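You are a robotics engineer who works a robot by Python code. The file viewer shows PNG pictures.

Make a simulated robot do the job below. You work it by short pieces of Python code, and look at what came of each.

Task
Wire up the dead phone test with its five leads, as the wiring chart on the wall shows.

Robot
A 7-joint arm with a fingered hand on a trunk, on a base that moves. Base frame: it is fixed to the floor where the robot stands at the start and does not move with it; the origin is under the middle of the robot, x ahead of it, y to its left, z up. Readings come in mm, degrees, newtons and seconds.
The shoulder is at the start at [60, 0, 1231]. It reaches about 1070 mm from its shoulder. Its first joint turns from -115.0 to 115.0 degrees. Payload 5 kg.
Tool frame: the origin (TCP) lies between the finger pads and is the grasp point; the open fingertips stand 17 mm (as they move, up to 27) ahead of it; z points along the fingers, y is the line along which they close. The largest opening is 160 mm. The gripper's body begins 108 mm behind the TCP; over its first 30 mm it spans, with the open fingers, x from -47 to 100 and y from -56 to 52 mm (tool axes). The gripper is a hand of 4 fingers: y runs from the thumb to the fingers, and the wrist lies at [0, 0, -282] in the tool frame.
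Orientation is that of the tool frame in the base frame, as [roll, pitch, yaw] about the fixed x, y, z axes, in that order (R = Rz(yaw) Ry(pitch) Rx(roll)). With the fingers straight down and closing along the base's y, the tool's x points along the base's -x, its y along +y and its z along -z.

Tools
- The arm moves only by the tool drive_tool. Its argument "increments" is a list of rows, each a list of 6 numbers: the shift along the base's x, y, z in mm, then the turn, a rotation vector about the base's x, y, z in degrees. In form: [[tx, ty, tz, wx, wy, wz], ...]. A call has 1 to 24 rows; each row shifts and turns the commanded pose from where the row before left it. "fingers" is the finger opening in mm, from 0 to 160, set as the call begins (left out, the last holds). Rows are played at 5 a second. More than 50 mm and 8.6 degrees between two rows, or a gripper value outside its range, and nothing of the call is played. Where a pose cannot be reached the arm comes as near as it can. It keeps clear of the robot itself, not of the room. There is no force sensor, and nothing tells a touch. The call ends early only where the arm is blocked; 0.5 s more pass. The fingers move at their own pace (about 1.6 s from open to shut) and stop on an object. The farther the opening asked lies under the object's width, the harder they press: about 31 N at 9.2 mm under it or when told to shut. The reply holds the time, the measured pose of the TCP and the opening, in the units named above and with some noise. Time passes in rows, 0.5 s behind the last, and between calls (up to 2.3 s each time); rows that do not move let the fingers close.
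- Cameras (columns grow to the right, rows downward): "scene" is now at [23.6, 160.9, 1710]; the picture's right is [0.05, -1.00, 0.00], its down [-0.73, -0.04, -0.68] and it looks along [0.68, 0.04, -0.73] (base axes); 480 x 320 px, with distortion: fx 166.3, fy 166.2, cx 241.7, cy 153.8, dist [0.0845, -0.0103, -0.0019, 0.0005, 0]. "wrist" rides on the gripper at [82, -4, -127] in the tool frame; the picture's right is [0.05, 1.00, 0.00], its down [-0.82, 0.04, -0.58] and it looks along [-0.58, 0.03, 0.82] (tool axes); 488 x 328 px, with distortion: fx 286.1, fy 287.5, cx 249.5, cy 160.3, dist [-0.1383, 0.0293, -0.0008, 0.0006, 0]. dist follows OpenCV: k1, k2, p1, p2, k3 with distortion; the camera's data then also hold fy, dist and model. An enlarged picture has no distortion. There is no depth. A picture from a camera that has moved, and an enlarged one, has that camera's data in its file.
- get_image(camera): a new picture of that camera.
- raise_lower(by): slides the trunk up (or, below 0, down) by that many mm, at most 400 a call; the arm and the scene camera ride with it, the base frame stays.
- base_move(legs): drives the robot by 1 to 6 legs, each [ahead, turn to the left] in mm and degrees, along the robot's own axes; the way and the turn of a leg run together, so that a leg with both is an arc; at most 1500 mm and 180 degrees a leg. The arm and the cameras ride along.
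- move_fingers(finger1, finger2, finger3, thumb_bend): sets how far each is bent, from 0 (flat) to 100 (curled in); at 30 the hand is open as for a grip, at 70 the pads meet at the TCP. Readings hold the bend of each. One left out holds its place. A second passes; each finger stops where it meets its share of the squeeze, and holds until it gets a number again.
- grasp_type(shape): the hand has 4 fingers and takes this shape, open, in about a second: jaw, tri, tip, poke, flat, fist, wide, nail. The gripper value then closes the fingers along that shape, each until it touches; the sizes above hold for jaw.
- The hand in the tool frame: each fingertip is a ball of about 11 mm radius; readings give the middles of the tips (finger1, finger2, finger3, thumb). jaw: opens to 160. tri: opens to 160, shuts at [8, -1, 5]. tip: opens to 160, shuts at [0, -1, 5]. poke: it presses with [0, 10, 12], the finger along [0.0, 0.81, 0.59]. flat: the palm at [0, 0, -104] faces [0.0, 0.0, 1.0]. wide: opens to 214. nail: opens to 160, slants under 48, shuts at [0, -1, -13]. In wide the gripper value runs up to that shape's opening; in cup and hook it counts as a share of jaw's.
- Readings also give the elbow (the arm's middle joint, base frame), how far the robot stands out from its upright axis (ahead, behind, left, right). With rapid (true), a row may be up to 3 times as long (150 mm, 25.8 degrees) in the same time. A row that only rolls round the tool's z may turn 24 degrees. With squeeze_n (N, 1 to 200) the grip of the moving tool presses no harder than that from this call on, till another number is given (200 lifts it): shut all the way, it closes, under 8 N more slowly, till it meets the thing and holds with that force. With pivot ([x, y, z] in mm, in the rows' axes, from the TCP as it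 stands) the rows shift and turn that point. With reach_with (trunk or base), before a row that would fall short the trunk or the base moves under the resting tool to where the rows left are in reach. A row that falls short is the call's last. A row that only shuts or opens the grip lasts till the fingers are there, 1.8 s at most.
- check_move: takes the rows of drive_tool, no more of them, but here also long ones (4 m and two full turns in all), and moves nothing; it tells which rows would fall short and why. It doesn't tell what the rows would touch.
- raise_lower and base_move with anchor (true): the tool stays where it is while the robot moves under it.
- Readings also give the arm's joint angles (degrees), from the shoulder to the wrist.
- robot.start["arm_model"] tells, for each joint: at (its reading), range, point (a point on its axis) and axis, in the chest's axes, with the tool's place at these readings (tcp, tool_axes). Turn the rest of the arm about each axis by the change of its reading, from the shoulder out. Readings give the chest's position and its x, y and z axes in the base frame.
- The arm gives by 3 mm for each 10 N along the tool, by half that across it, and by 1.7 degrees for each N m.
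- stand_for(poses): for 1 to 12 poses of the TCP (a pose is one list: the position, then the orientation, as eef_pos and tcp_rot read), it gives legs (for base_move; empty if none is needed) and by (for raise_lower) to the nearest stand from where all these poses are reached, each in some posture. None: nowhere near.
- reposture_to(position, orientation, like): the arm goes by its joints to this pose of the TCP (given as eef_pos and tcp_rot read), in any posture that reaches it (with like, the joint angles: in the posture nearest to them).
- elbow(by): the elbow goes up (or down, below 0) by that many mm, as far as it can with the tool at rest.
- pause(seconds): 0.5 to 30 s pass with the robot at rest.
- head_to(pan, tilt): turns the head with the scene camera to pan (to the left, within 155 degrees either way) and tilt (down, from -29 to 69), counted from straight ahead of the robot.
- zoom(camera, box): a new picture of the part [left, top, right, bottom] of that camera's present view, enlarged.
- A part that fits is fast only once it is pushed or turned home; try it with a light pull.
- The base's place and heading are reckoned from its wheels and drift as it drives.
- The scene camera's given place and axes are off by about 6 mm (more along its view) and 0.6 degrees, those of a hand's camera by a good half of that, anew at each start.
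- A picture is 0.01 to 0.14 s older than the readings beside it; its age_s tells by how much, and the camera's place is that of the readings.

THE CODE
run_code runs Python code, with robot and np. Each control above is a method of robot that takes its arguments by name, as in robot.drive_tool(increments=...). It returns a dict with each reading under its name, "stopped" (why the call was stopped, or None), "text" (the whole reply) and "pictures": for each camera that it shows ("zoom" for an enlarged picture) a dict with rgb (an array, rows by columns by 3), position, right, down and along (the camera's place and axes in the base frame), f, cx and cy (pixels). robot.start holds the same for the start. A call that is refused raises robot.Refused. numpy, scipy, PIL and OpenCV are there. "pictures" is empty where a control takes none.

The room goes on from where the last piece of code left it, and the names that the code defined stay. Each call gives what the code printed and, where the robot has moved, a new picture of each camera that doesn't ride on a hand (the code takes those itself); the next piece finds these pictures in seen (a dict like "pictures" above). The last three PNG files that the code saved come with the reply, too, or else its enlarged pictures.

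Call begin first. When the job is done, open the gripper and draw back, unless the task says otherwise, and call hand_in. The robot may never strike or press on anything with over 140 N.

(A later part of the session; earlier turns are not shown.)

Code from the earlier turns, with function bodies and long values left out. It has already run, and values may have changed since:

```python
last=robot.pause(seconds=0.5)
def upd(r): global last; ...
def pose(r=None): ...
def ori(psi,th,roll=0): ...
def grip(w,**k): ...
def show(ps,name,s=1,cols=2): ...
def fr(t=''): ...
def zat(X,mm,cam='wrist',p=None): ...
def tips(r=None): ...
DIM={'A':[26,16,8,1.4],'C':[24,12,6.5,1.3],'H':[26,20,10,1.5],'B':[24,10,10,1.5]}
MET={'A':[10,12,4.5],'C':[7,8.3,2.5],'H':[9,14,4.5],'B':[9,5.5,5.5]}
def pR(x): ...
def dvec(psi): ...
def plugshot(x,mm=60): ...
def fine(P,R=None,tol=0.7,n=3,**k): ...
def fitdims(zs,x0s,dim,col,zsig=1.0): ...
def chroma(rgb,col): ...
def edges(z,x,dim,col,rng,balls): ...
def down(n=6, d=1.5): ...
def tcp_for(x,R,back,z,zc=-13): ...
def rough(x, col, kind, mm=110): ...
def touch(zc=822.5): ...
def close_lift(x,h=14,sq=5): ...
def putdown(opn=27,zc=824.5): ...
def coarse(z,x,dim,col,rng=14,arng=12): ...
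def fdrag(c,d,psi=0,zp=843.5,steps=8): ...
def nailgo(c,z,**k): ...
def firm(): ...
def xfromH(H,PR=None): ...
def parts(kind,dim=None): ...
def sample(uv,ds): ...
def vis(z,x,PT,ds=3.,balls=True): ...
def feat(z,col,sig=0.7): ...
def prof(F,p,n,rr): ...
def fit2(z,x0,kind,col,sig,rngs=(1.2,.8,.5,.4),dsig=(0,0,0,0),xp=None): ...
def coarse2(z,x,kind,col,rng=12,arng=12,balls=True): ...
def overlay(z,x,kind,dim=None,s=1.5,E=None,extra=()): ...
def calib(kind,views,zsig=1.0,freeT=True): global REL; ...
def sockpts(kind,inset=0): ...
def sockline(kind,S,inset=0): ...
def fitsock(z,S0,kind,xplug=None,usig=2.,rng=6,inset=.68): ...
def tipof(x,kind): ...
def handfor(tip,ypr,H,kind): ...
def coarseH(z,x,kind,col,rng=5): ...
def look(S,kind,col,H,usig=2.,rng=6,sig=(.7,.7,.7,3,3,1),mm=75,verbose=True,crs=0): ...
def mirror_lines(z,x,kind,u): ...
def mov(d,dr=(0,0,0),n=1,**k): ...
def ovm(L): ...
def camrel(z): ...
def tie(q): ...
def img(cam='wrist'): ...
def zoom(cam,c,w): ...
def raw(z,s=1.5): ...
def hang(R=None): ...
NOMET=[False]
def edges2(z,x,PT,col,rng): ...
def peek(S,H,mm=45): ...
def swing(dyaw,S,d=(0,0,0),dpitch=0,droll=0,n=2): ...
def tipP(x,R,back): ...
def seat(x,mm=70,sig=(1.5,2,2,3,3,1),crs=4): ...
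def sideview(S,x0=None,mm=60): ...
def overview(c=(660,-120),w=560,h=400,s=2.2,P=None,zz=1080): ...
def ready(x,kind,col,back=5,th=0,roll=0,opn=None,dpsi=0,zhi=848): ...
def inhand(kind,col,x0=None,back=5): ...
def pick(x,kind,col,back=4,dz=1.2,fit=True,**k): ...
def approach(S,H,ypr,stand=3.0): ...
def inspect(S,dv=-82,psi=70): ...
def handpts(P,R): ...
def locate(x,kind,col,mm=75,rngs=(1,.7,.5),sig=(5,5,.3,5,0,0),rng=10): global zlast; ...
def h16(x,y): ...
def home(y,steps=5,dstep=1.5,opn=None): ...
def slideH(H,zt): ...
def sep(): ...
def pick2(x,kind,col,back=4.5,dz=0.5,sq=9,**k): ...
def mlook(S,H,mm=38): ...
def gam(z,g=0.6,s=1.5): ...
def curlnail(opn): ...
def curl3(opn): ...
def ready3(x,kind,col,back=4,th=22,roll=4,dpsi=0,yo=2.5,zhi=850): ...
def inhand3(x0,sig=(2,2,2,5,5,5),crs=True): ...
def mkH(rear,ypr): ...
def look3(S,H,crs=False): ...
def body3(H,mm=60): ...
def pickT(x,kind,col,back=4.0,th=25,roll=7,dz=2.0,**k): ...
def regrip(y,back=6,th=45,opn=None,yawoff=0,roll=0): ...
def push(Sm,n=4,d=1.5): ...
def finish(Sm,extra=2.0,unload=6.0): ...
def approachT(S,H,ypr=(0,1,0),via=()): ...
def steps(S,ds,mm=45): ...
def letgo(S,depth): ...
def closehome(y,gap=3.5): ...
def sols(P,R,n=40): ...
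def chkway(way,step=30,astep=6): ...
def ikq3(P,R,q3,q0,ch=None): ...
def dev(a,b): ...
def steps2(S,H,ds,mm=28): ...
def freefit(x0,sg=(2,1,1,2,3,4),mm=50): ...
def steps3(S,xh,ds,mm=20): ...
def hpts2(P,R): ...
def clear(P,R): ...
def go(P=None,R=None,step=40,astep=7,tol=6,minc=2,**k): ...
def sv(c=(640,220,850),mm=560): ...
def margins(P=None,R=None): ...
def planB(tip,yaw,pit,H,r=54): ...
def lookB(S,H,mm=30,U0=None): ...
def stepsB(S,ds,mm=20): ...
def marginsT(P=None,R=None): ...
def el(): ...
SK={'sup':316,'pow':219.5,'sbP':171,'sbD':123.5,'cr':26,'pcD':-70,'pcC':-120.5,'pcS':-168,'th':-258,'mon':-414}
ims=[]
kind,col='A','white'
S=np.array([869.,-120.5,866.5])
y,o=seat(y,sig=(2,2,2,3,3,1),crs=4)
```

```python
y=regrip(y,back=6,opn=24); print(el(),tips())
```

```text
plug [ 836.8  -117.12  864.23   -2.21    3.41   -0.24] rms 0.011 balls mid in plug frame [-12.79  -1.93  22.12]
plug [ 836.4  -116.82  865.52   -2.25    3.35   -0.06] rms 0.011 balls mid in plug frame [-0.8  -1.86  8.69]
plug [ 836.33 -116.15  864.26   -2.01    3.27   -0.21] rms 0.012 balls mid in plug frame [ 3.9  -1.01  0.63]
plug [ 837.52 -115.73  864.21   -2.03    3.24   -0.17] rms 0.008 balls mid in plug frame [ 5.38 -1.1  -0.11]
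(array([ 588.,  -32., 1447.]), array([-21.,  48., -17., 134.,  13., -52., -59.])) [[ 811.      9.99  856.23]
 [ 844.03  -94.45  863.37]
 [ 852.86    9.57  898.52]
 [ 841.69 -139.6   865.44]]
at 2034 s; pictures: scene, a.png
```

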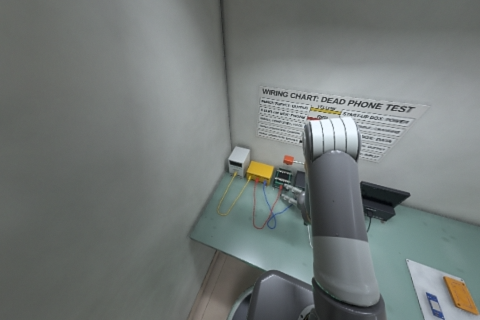

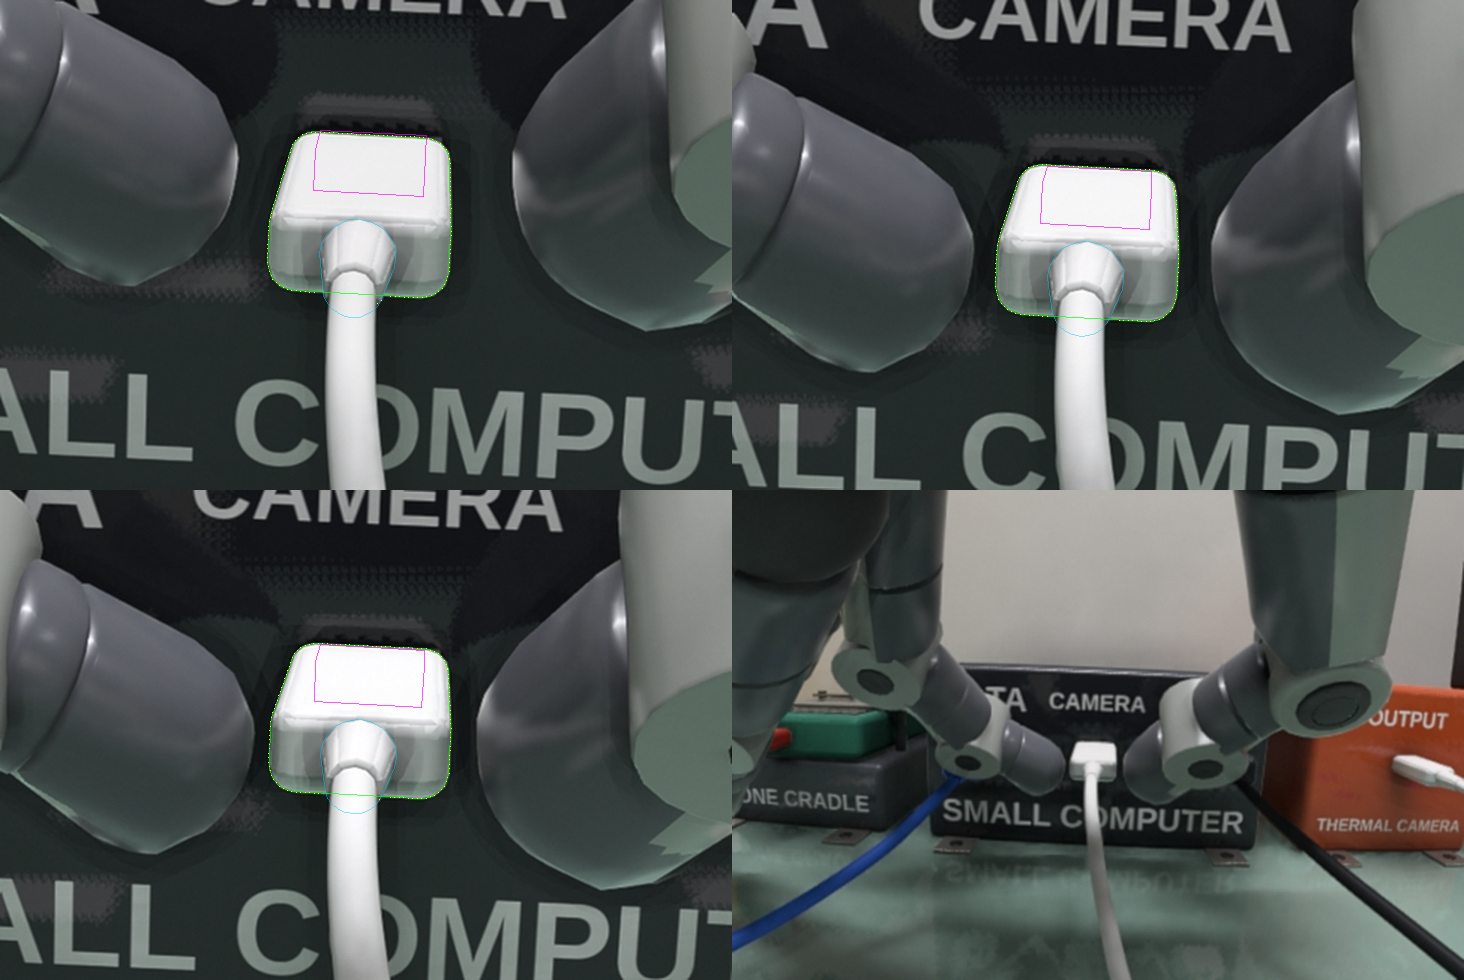

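```python
Sm=closehome(y,1.4)
push(Sm,5); print(tips())
```

```text
closed tip 12.7 [[30.2, 109.2, -1.9], [0.4, 14.6, 6.4], [-29.9, 109.1, -2.0], [-0.7, -19.3, 2.3]] [14.0, 68.0, 14.0, 66.0]
closed tip 12.2 [[30.3, 107.1, -1.5], [0.4, 14.6, 6.4], [-29.8, 107.1, -0.4], [-0.3, -20.4, 4.8]] [15.0, 68.0, 15.0, 66.0]
[ 842.15 -115.32  867.8 ] [-1.4 45.3 -0.3]
flat fingers 121.1 [[29.7, 112.7, -5.2], [0.4, 14.6, 6.4], [-29.8, 113.2, -4.4], [-0.3, -20.4, 4.8]] [11.0, 68.0, 11.0, 66.0]
[ 842.15 -115.32  867.7 ] [-1.4 45.3 -0.3]
[ 842.5  -117.12  868.8 ] [ 0.4 42.9 -0.3]
TCP [ 842.63 -116.74  868.8 ] [ 0.4 42.7 -0.3]
TCP [ 842.88 -116.93  868.8 ] [ 0.4 42.6 -0.3]
TCP [ 842.82 -117.12  867.5 ] [ 0.4 42.6 -0.3]
TCP [ 843.01 -115.92  869.1 ] [ 0.5 42.5 -0.2]
TCP [ 843.29 -116.02  868.9 ] [ 0.4 42.3 -0.4]
[[ 818.26   -4.27  850.24]
 [ 847.27 -101.43  863.82]
 [ 862.97   -3.35  891.73]
 [ 846.79 -136.42  865.66]]
at 2040 s; pictures: scene, a.png
```

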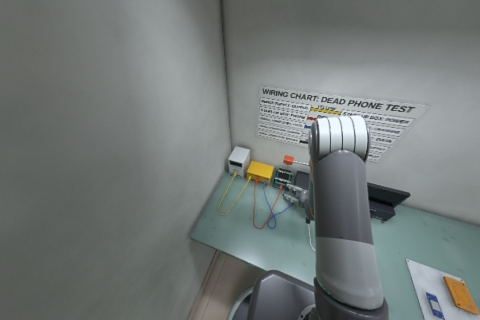

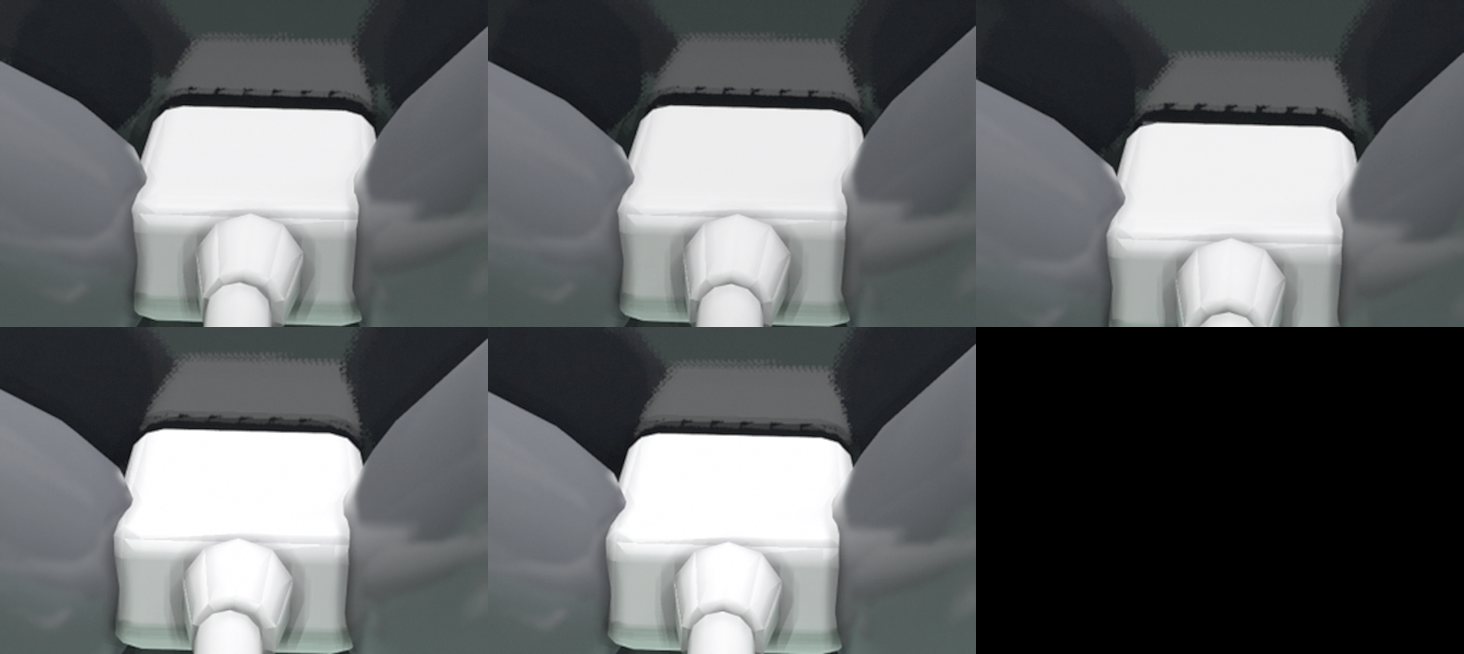

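```python
ims=[]
for d in (1.5,-7.5,-1.5,6.0,-4.5):
    mov([d,0,0],n=2); print(d,'TCP',pose()[0],hang()); ims.append(gam(zat(Sm+[-4,0,1],36),.7,1.0))
grip(24,squeeze_n=200); print(tips()); R=pose()[1]; mov(-R[:,2]*30,n=3); mov([0,0,25],n=2); show(ims,'a.png',cols=3)
go([770,-125,935],ori(0,35),step=20,astep=5); print(el())
show([raw(img())],'b.png')
```

```text
1.5 TCP [ 844.27 -116.87  868.8 ] [ 0.5 42.3 -0.4]
-7.5 TCP [ 842.31 -116.74  868.  ] [ 0.5 42.6 -0.3]
-1.5 TCP [ 842.15 -116.59  867.9 ] [ 0.5 42.6 -0.3]
6.0 TCP [ 844.37 -116.27  868.9 ] [ 0.5 42.4 -0.3]
-4.5 TCP [ 843.92 -116.33  869.  ] [ 0.4 42.6 -0.3]
[[ 818.99   -3.79  850.25]
 [ 847.98  -94.78  864.89]
 [ 863.48   -2.95  891.98]
 [ 845.25 -140.58  865.76]]
(array([ 501.,  -76., 1545.]), array([-20.,  28., -19., 144.,  -4., -31., -63.]))
at 2048 s; pictures: scene, a.png, b.png
```

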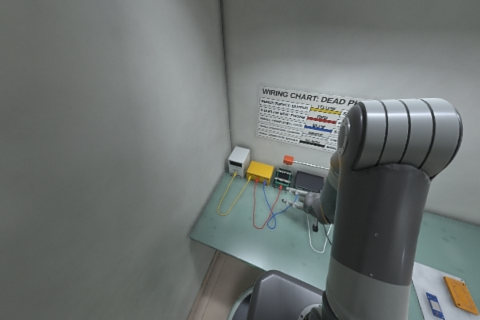

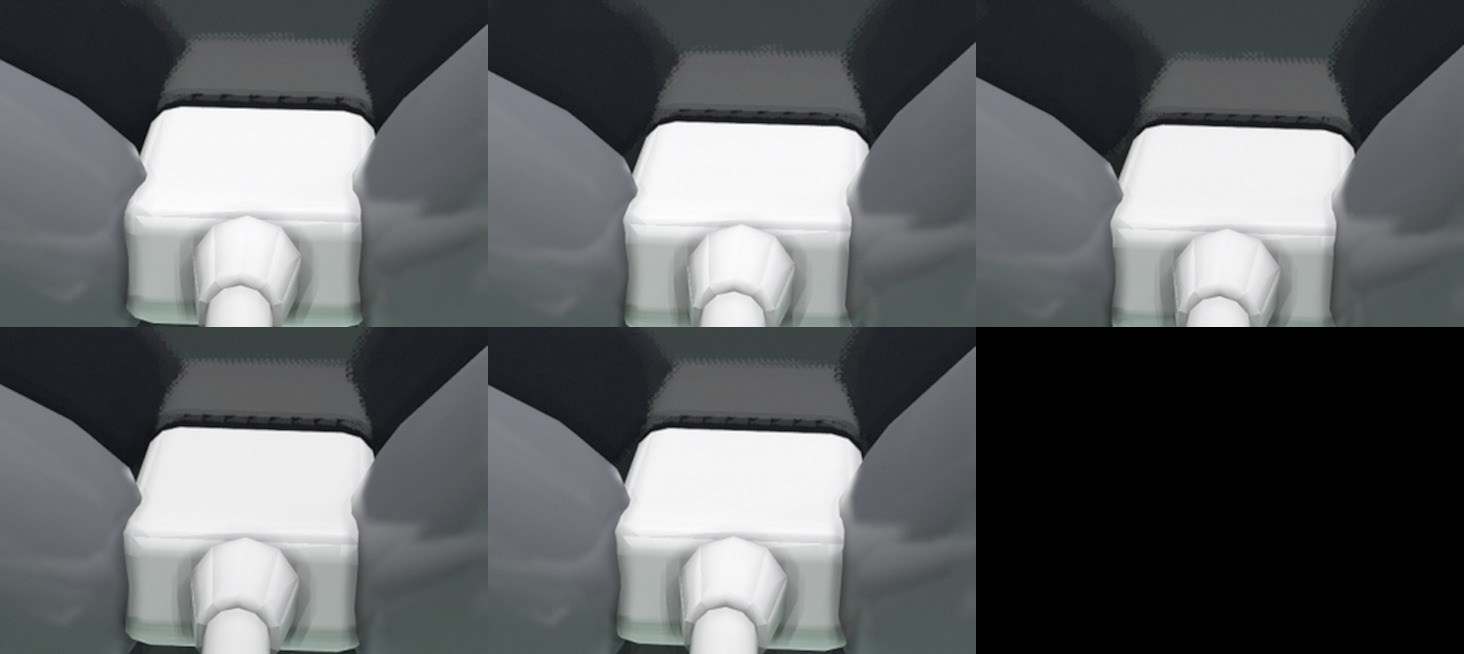

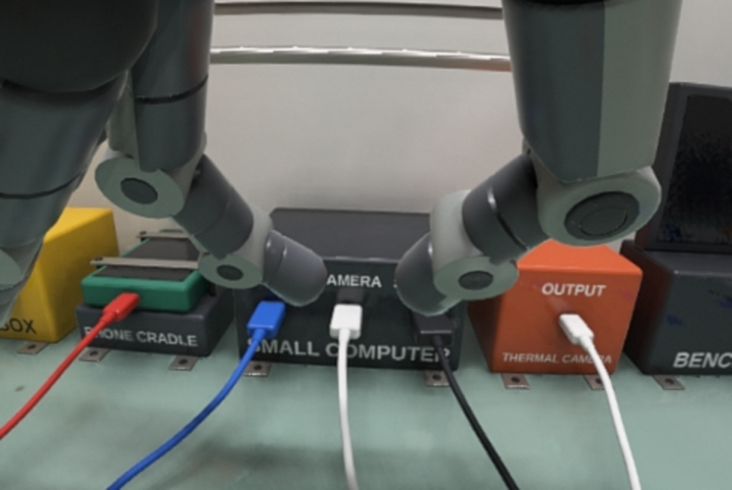

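```python
go([745,-150,935],ori(15,12),step=20,astep=5); print(el())
upd(robot.grasp_type(shape='nail')); grip(80,squeeze_n=200)
go([755,-190,920],ori(50,10),step=20,astep=5); print(el())
ims=[]
for k,u,ps in (('pcS',770,62),('pcC',776,65),('pcD',776,65),('cr',772,62)):
    go([u,SK[k]-82,906],ori(ps,8),step=25,astep=5); print(k,el(),clear(*pose()))
    ims.append(gam(zat(np.array([867,SK[k],866.]),30),.6,1.0))
show(ims,'a.png')
```

```text
(array([ 486., -233., 1541.]), array([ 32.,  28.,  32., 131., -45.,  18., -78.]))
(array([ 489., -328., 1494.]), array([  51.,   40.,   45.,  123.,  -50.,   32., -125.]))
pcS (array([ 488., -367., 1466.]), array([  56.,   46.,   46.,  116.,  -54.,   41., -145.])) (np.float64(15.560348002857232), 'th:10')
pcC (array([ 504., -347., 1466.]), array([  51.,   46.,   46.,  117.,  -54.,   40., -142.])) (np.float64(10.006020767750329), 'th:11')
pcD (array([ 524., -325., 1470.]), array([  44.,   45.,   46.,  118.,  -54.,   38., -135.])) (np.float64(11.91908187545448), 'boom:10')
cr (array([ 553., -254., 1482.]), array([  30.,   43.,   43.,  119.,  -55.,   35., -117.])) (np.float64(19.678920601047025), 'boom:10')
at 2060 s; pictures: scene, a.png
```

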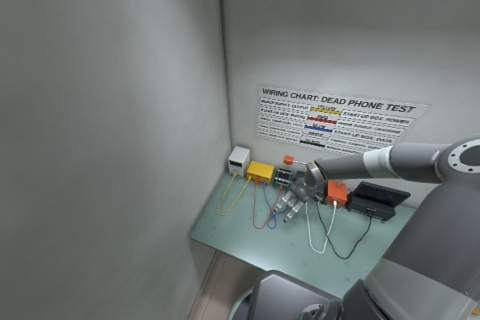

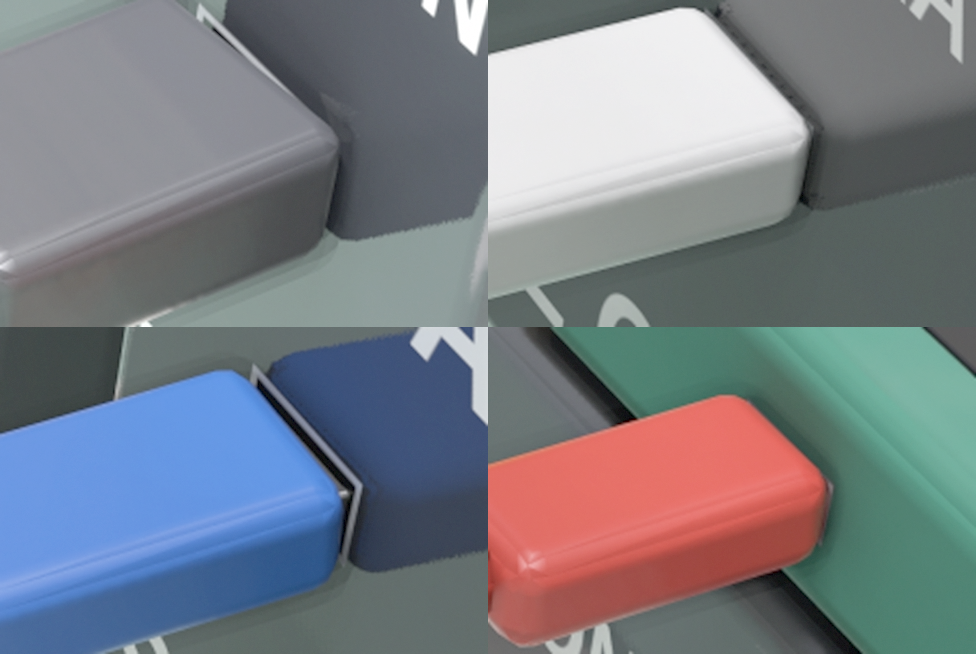

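```python
ims=[]
for k,u,ps in (('sbD',776,65),('sbP',776,65),('pow',776,65),('sup',770,62)):
    go([u,SK[k]-82,906],ori(ps,8),step=25,astep=5); print(k,el(),clear(*pose()))
    ims.append(gam(zat(np.array([868,SK[k],866.]),30),.6,1.0))
show(ims,'a.png')
```

```text
sbD (array([ 583., -202., 1469.]), array([  18.,   45.,   43.,  115.,  -56.,   37., -110.])) (np.float64(13.520960497801752), 'boom:10')
sbP (array([ 592., -173., 1462.]), array([  12.,   46.,   42.,  112.,  -56.,   39., -106.])) (np.float64(12.440340989672109), 'boom:10')
pow (array([ 602., -137., 1456.]), array([   5.,   48.,   41.,  108.,  -56.,   40., -102.])) (np.float64(20.843202578825597), 'sb:11')
sup (array([ 611.,  -72., 1434.]), array([ -6.,  52.,  41.,  98., -57.,  46., -96.])) (np.float64(26.852094639672252), 'sb:11')
at 2064 s; pictures: scene, a.png
```

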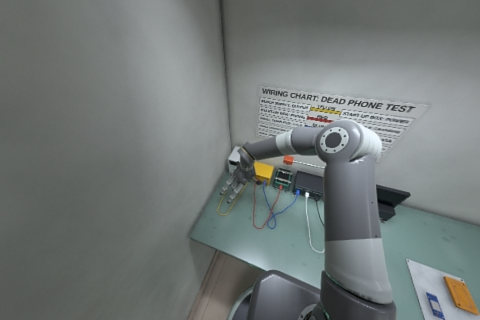

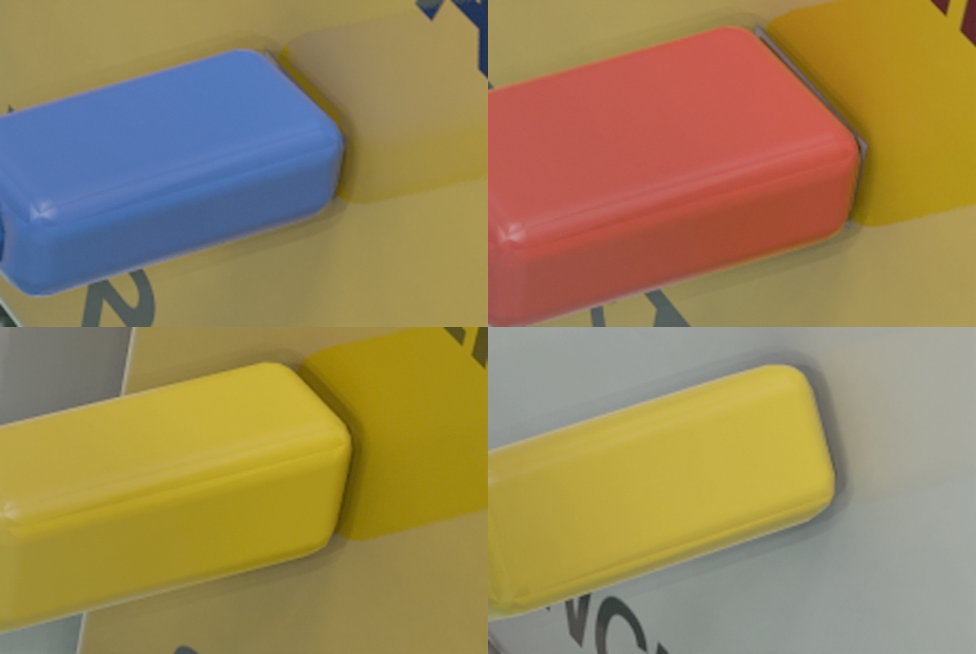

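```python
def shoulder_in(k,kind_,col_,back=-11,opn=13,u=869.):
    global kind,col
    kind,col=kind_,col_
    S=np.array([u,SK[k],866.]); y=np.r_[S-[DIM[kind][0]+.8,0,0],0,1,0]
    R=ori(0,45,0)
    go(tipP(y,R,back)-R[:,2]*75,R,step=20,astep=5); print(el())
    if last['shape']!='tip': upd(robot.grasp_type(shape='tip'))
    grip(opn+14,squeeze_n=200)
    go(tipP(y,R,back)-R[:,2]*35,R,step=15); y,o=seat(y,sig=(1.5,2,2,3,3,1),crs=4); os_=[o]
    grip(opn,squeeze_n=200)
    for far in (12,0,0):
        d=tipP(y,R,back)-R[:,2]*far-pose()[0]
        if far==0 and np.linalg.norm(d)<0.8: break
        mov(d,n=3)
        ypr=y[3:].copy(); y1,o=seat(y,sig=(.7,1.5,1.5,.5,.5,.5),crs=0); os_.append(o)
        if np.linalg.norm(y1[:3]-y[:3])<3: y=y1
    show(os_[-3:]+[raw(img())],'a.png'); print(el(),tips()); return y
go([750,190,930],ori(30,10),step=25,astep=5); print(el())
grip(30,squeeze_n=200)
go([760,171,935],ori(0,25),step=25,astep=5); print(el())
y=shoulder_in('sbP','A','red',u=870.5)
```

```text
(array([ 564.,  -67., 1492.]), array([-10.,  40.,  32., 110., -53.,  36., -57.]))
(array([ 488.,   15., 1520.]), array([-38.,  33.,   4., 119., -74.,  23.,   9.]))
(array([ 460.,   86., 1490.]), array([ -54.,   40.,   -7.,  125., -127.,   38.,   64.]))
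plug [843.15 172.15 864.7   -0.4    1.04  -1.98] rms 0.012 balls mid in plug frame [-37.91  -1.93  26.14]
plug [843.45 172.9  865.3   -0.16   1.02  -1.99] rms 0.018 balls mid in plug frame [-19.36  -1.89   7.75]
plug [844.06 171.95 865.39  -0.44   1.07  -1.96] rms 0.006 balls mid in plug frame [-11.98  -0.66   0.07]
(array([ 510.,  103., 1437.]), array([ -49.,   50.,   -7.,  116., -135.,   37.,   69.])) [[797.14 297.73 859.39]
 [833.14 189.33 864.63]
 [839.07 297.63 901.17]
 [831.02 153.43 865.9 ]]
at 2079 s; pictures: scene, a.png
```

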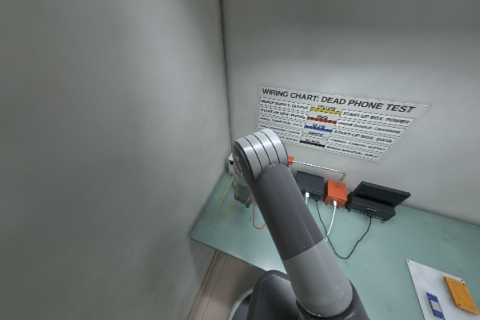

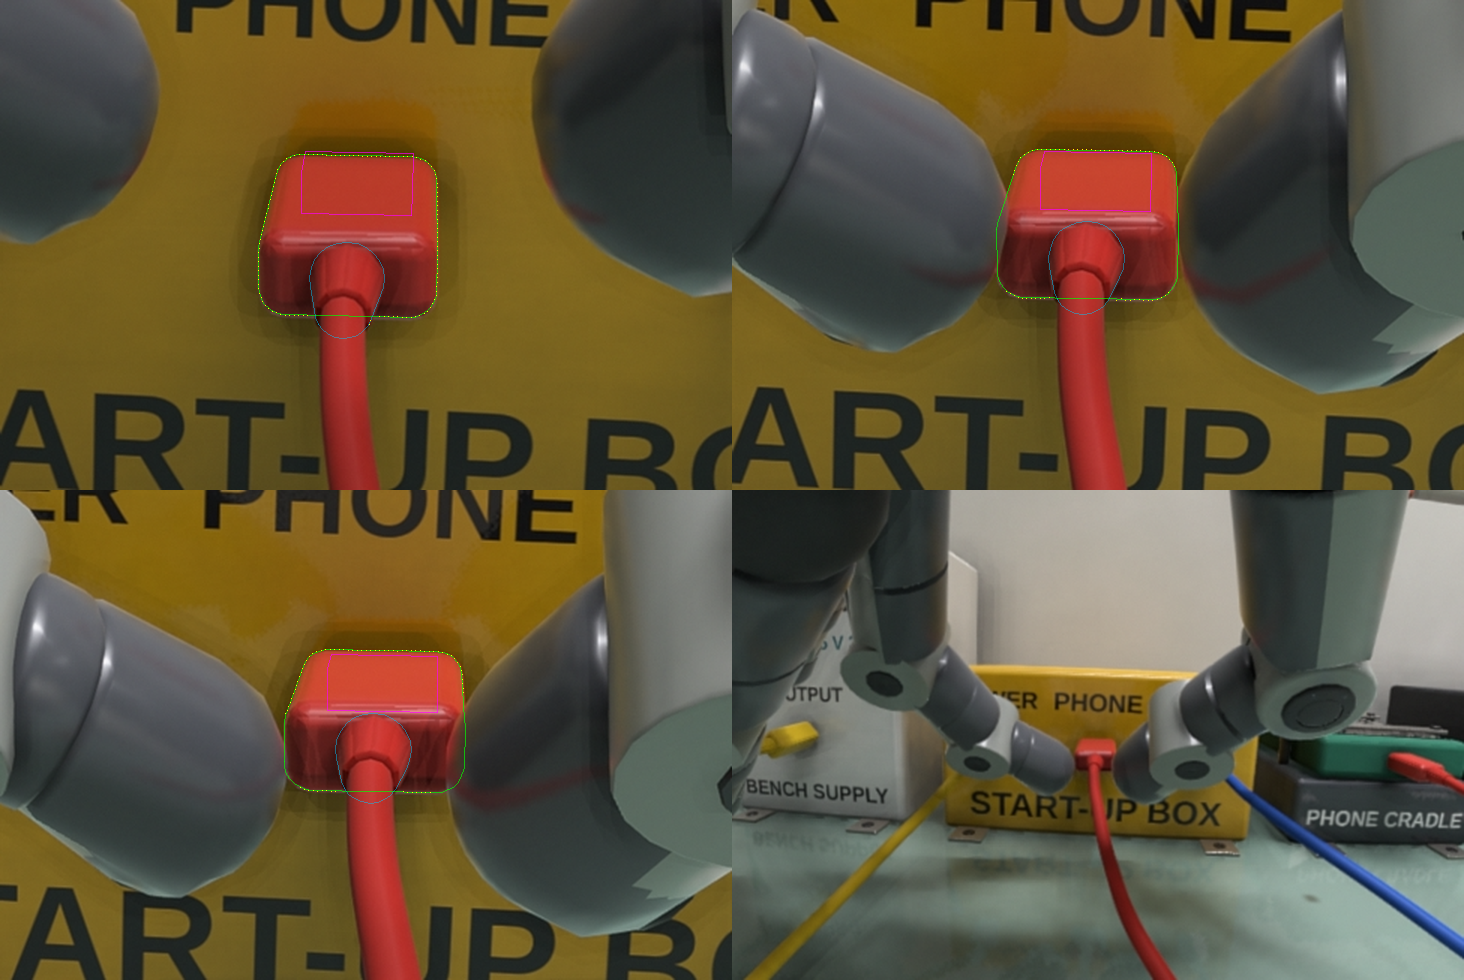

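```python
grip(6,squeeze_n=200); fr('closed'); print(sep())
Sm=y[:3]+pR(y)[:,0]*(DIM[kind][0]+.6)
push(Sm,6)
```

```text
closed tip 5.8 [[30.0, 117.0, -8.7], [-0.1, 10.5, 5.4], [-29.9, 116.1, -8.5], [0.0, -13.6, 4.7]] [7.0, 71.0, 7.0, 69.0]
sep 24.1 dz -0.7
TCP [827.72 173.29 869.3 ] [ 0.  44.9  0. ]
TCP [829.96 173.39 869.6 ] [-0.1 44.9  0. ]
TCP [829.3  172.98 868.9 ] [ 0.  44.9  0. ]
TCP [831.51 172.66 868.6 ] [ 0.  44.9  0. ]
TCP [832.05 172.69 868.6 ] [ 0.  44.9  0. ]
TCP [831.98 173.14 867.4 ] [ 0.1 44.8  0. ]
at 2084 s; pictures: scene, a.png
```

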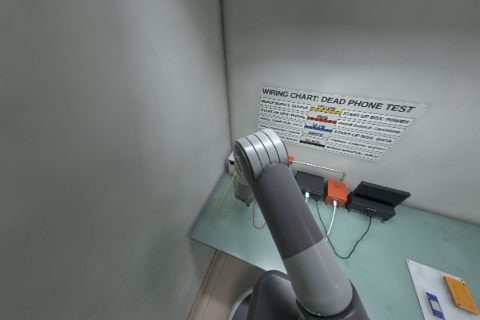

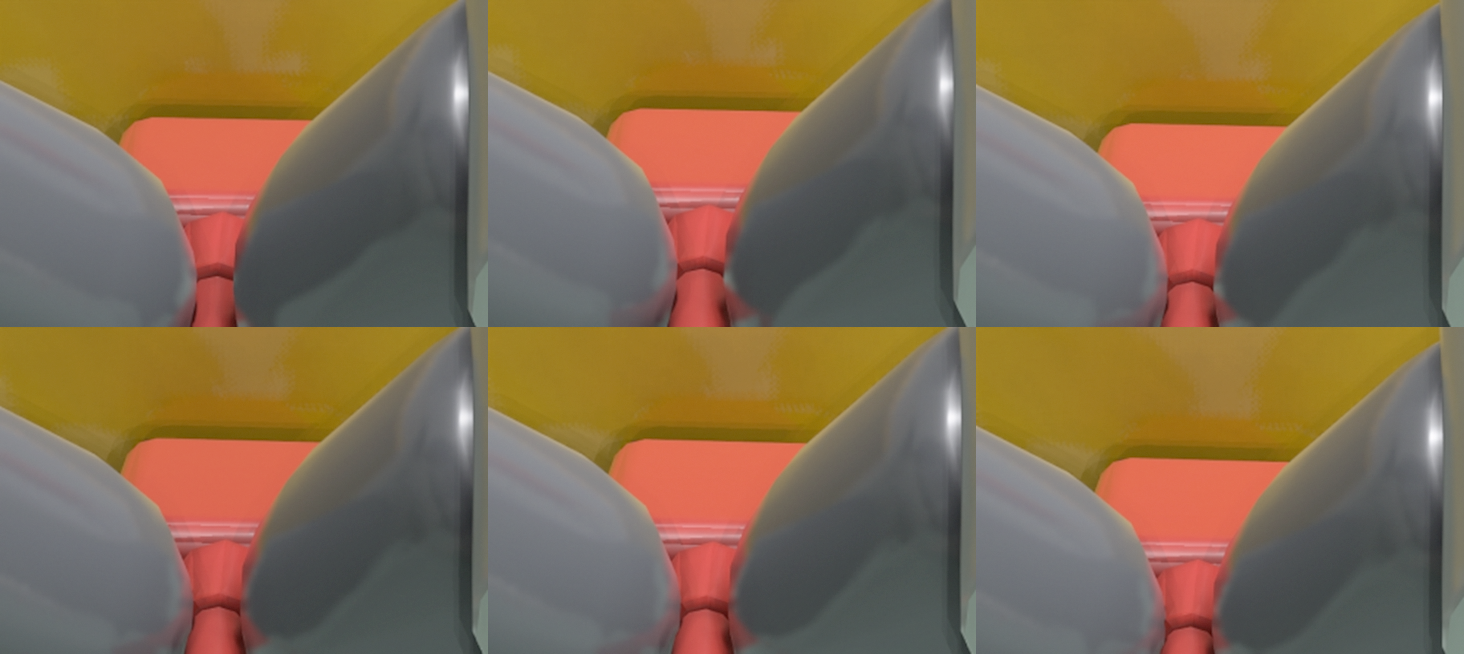

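```python
push(Sm,2); print(sep())
def shoulder_out():
    mov([-5,0,0],n=2); grip(15,squeeze_n=200); R=pose()[1]; mov(-R[:,2]*30,n=3); mov([-10,0,25],n=2)
shoulder_out(); print(pose()[0],el())
```

```text
TCP [832.43 173.2  867.3 ] [ 0.1 44.8 -0.1]
TCP [833.25 172.82 867.3 ] [ 0.1 44.7 -0.1]
sep 25.8 dz -1.5
[801.34 173.84 912.5 ] (array([ 473.,   89., 1476.]), array([ -52.,   42.,   -8.,  122., -129.,   36.,   65.]))
at 2089 s; pictures: scene, a.png
```

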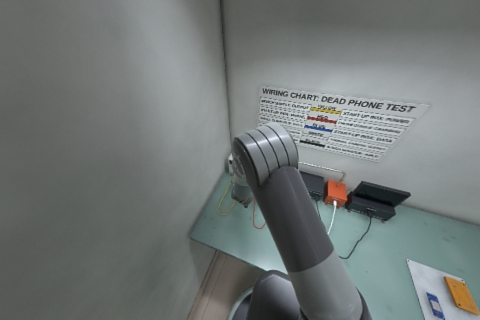

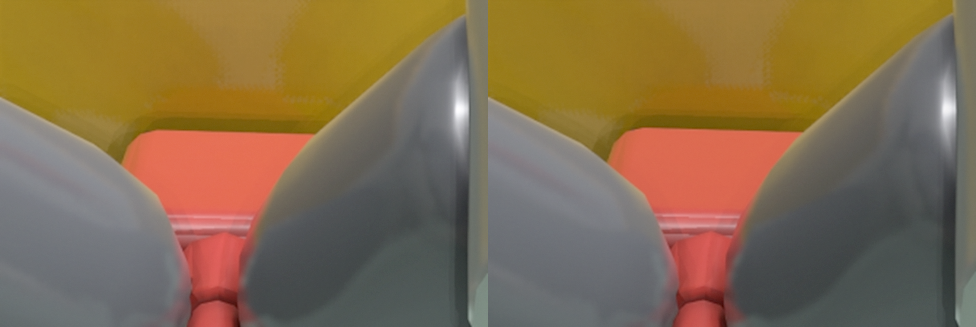

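```python
def tosides():
    P=pose()[0]; go([760,P[1]-10,935],ori(0,25),step=20,astep=5); print(el())
    go([752,P[1]-40,932],ori(30,10),step=20,astep=5); print(el())
    upd(robot.grasp_type(shape='nail')); grip(80,squeeze_n=200)
def sides(L,mm=30):
    ims=[]
    for k,u,ps in L:
        go([u,SK[k]-82,906],ori(ps,8),step=25,astep=5); print(k,el(),clear(*pose()))
        ims.append(gam(zat(np.array([868,SK[k],866.]),mm),.6,1.0))
    show(ims,'a.png')
tosides()
sides((('pow',776,65),('sbP',776,65),('sbD',776,65)))
```

```text
(array([ 481.,   20., 1520.]), array([-40.,  33.,   1., 120., -71.,  22.,   7.]))
(array([ 553., -102., 1510.]), array([ -2.,  37.,  33., 116., -51.,  32., -62.]))
pow (array([ 605., -140., 1455.]), array([   5.,   48.,   41.,  108.,  -56.,   41., -104.])) (np.float64(20.990719220314773), 'sb:11')
sbP (array([ 591., -171., 1465.]), array([  12.,   46.,   42.,  112.,  -56.,   38., -106.])) (np.float64(15.248894174290285), 'boom:10')
sbD (array([ 586., -203., 1470.]), array([  18.,   45.,   42.,  115.,  -55.,   36., -111.])) (np.float64(13.856873403040254), 'boom:10')
at 2099 s; pictures: scene, a.png
```

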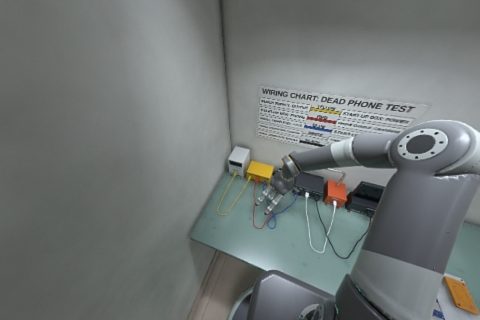

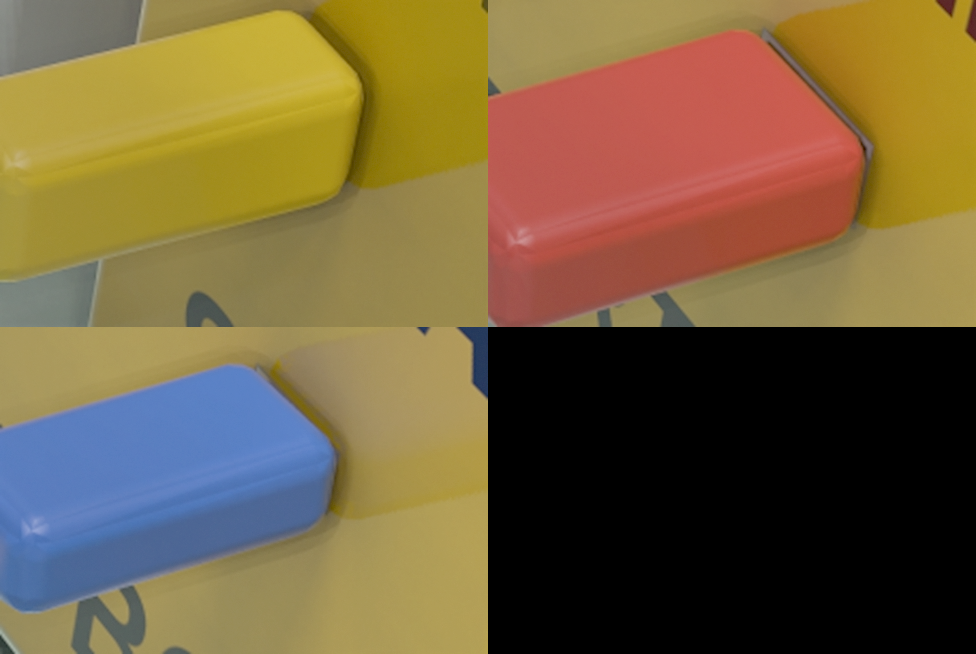

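```python
def gapfit(k,kind_,col_,gaps=(0,0.6,1.2),u=869.5):
    global kind,col
    kind,col=kind_,col_
    S=np.array([u,SK[k],866.]); x0=np.r_[S-[DIM[kind][0]+.3,0,0],0,0,0]
    z=zat(S-[10,0,0],52); NOMET[0]=True
    try: x=coarse2(z,x0,kind,col,5,6); x,_,rms,E=fit2(z,x,kind,col,[2,2,2,5,5,3])
    finally: NOMET[0]=False
    f=x[:3]+pR(x)[:,0]*DIM[kind][0]; print(k,'plug',x,'front',f,rms)
    z2=zat(f+[2,0,0],28)
    ims=[overlay(z,x,kind,E=E)]
    for g in gaps: ims.append(overlay(z2,x,kind,extra=mirror_lines(z2,x,kind,f[0]+g)))
    return ims
go([776,SK['sbP']-82,906],ori(65,8),step=25,astep=5)
show(gapfit('sbP','A','red'),'a.png')
```

```text
sbP plug [846.09 171.52 867.02   0.31   2.48  -1.33] front [874.26 171.67 868.24] 0.024115954885024316
at 2100 s; pictures: scene, a.png
```

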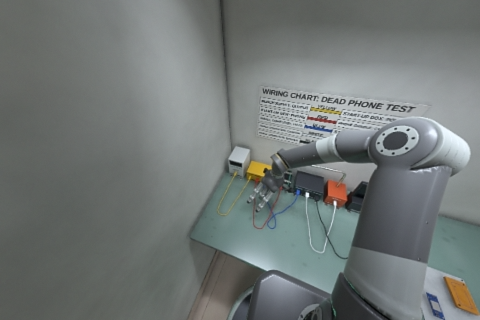

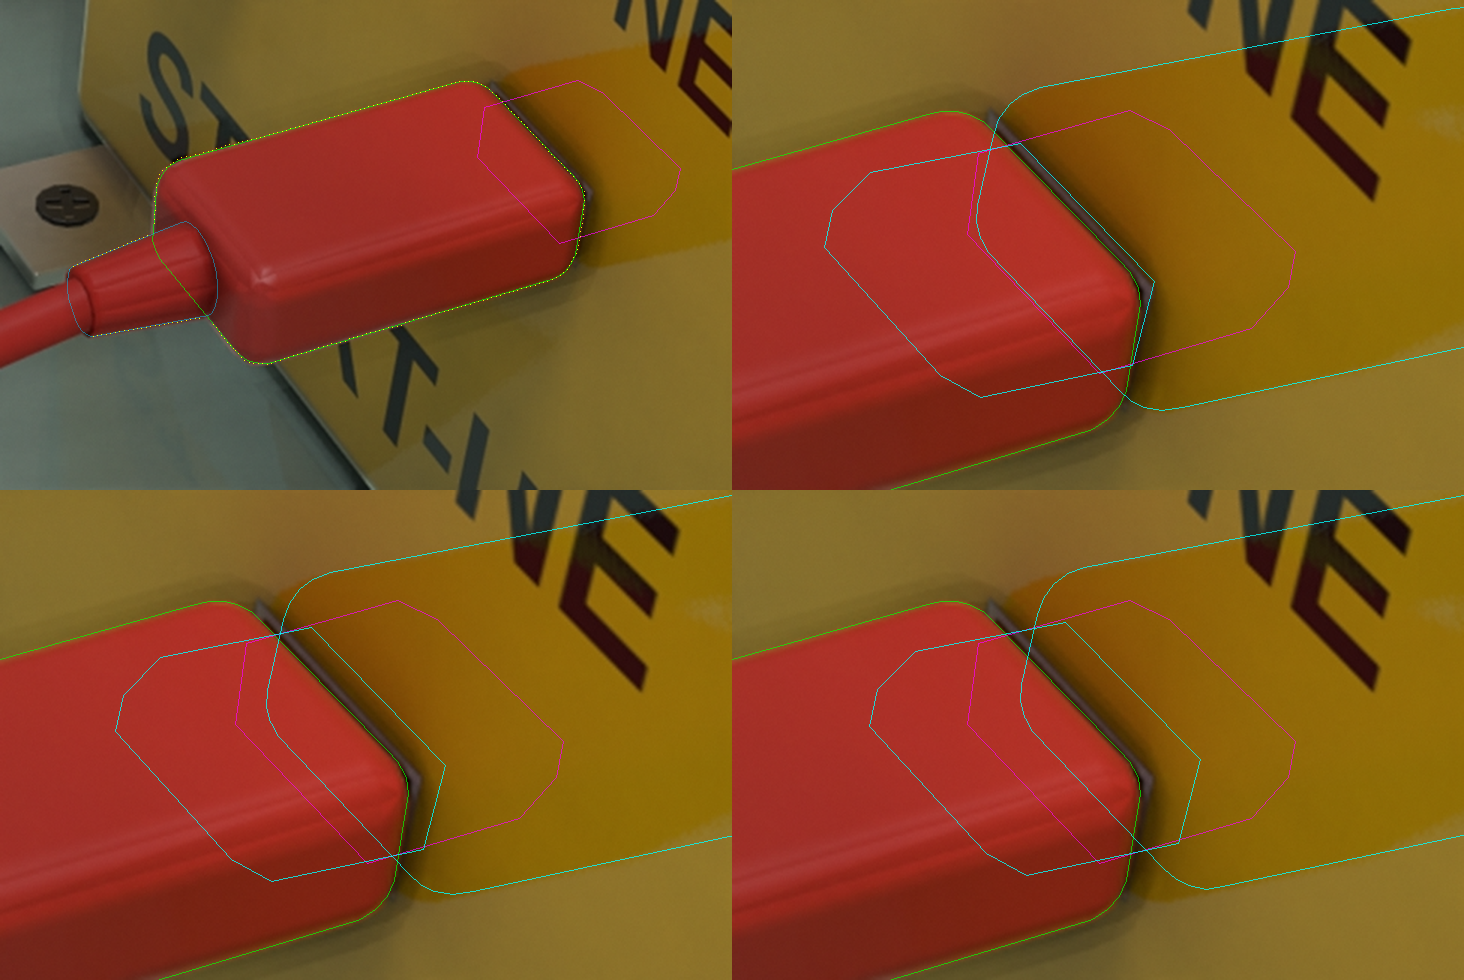

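```python
go([776,SK['sbD']-82,906],ori(65,8),step=25,astep=5)
a=gapfit('sbD','C','blue',gaps=(0,0.7),u=872)
go([776,SK['cr']-82,906],ori(63,8),step=25,astep=5)
b=gapfit('cr','C','red',gaps=(0,0.7),u=870)
show(a[1:]+b[1:],'a.png')
```

```text
sbD plug [846.7  122.92 867.07   1.76   1.1   -2.57] front [871.89 123.7  867.55] 0.00996179603096959
cr plug [846.6   26.45 867.78   0.96   0.96  -0.93] front [871.79  26.87 868.2 ] 0.016335213894059862
at 2102 s; pictures: scene, a.png
```

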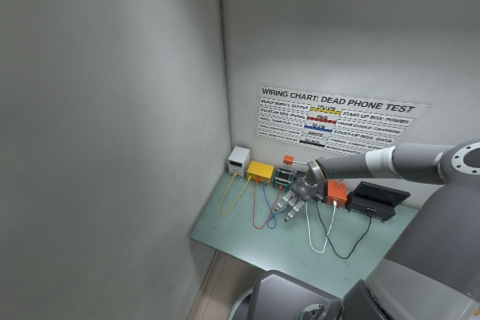

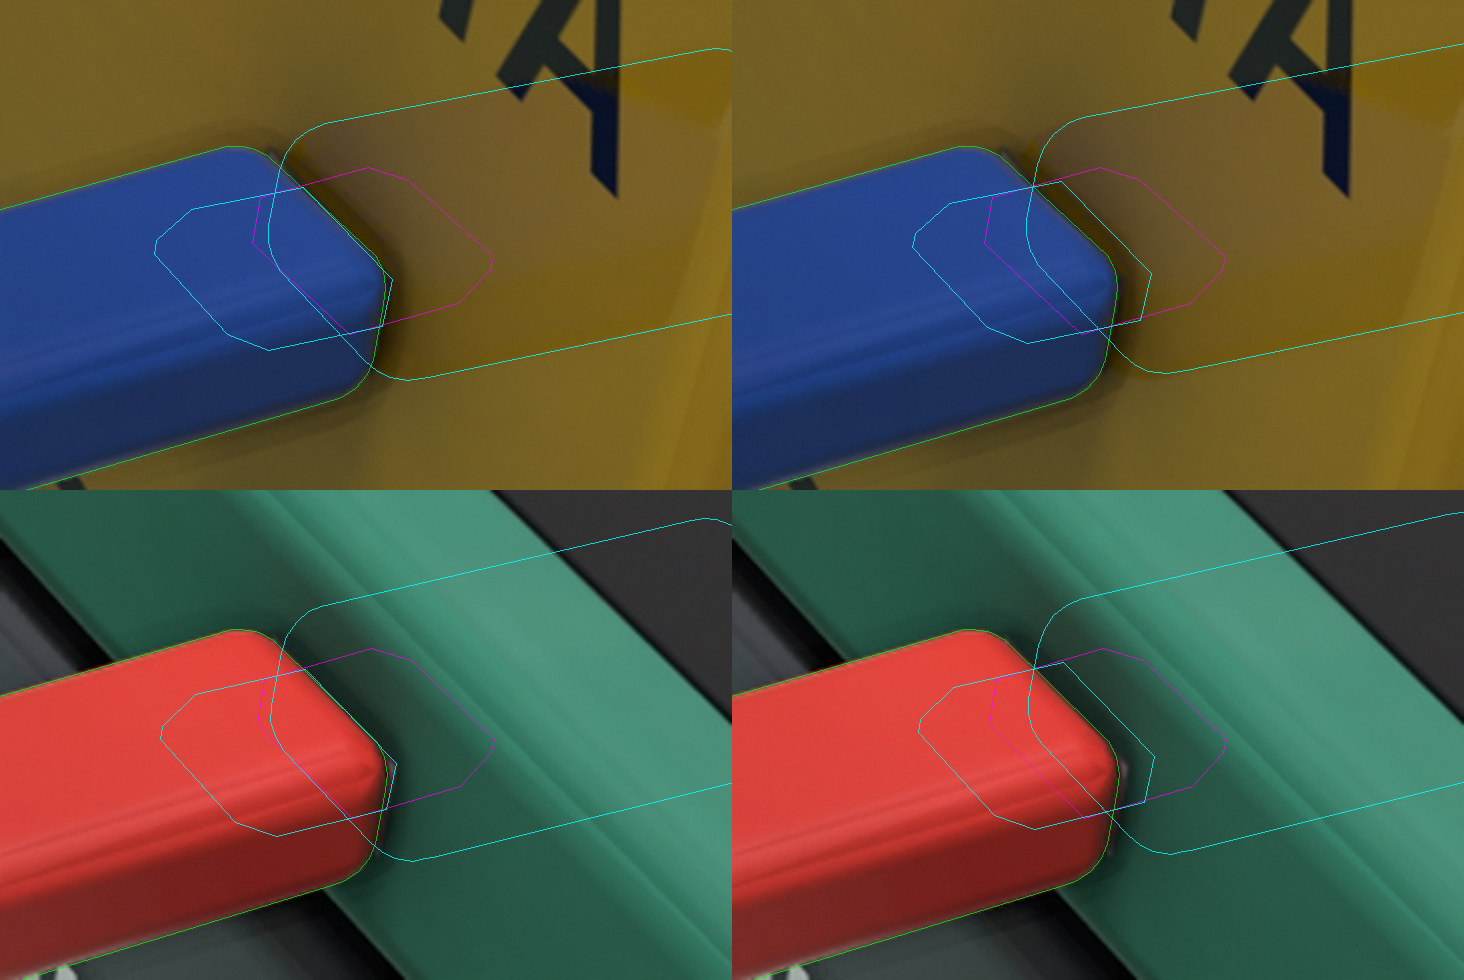

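```python
go([776,SK['pcD']-82,906],ori(64,8),step=25,astep=5)
a=gapfit('pcD','A','blue',gaps=(0,0.7),u=870)
go([772,SK['pcS']-82,906],ori(62,8),step=25,astep=5)
b=gapfit('pcS','H','black',gaps=(0,0.7),u=870)
show(a[1:]+b[1:],'a.png')
```

```text
pcD plug [842.55 -69.13 864.94  -1.4    4.79  -0.68] front [870.63 -69.81 867.29] 0.02309902080878283
pcS plug [ 837.09 -170.22  869.56    5.71    0.8    -0.19] front [ 866.64 -167.26  869.98] 0.036398331775270215
at 2104 s; pictures: scene, a.png
```

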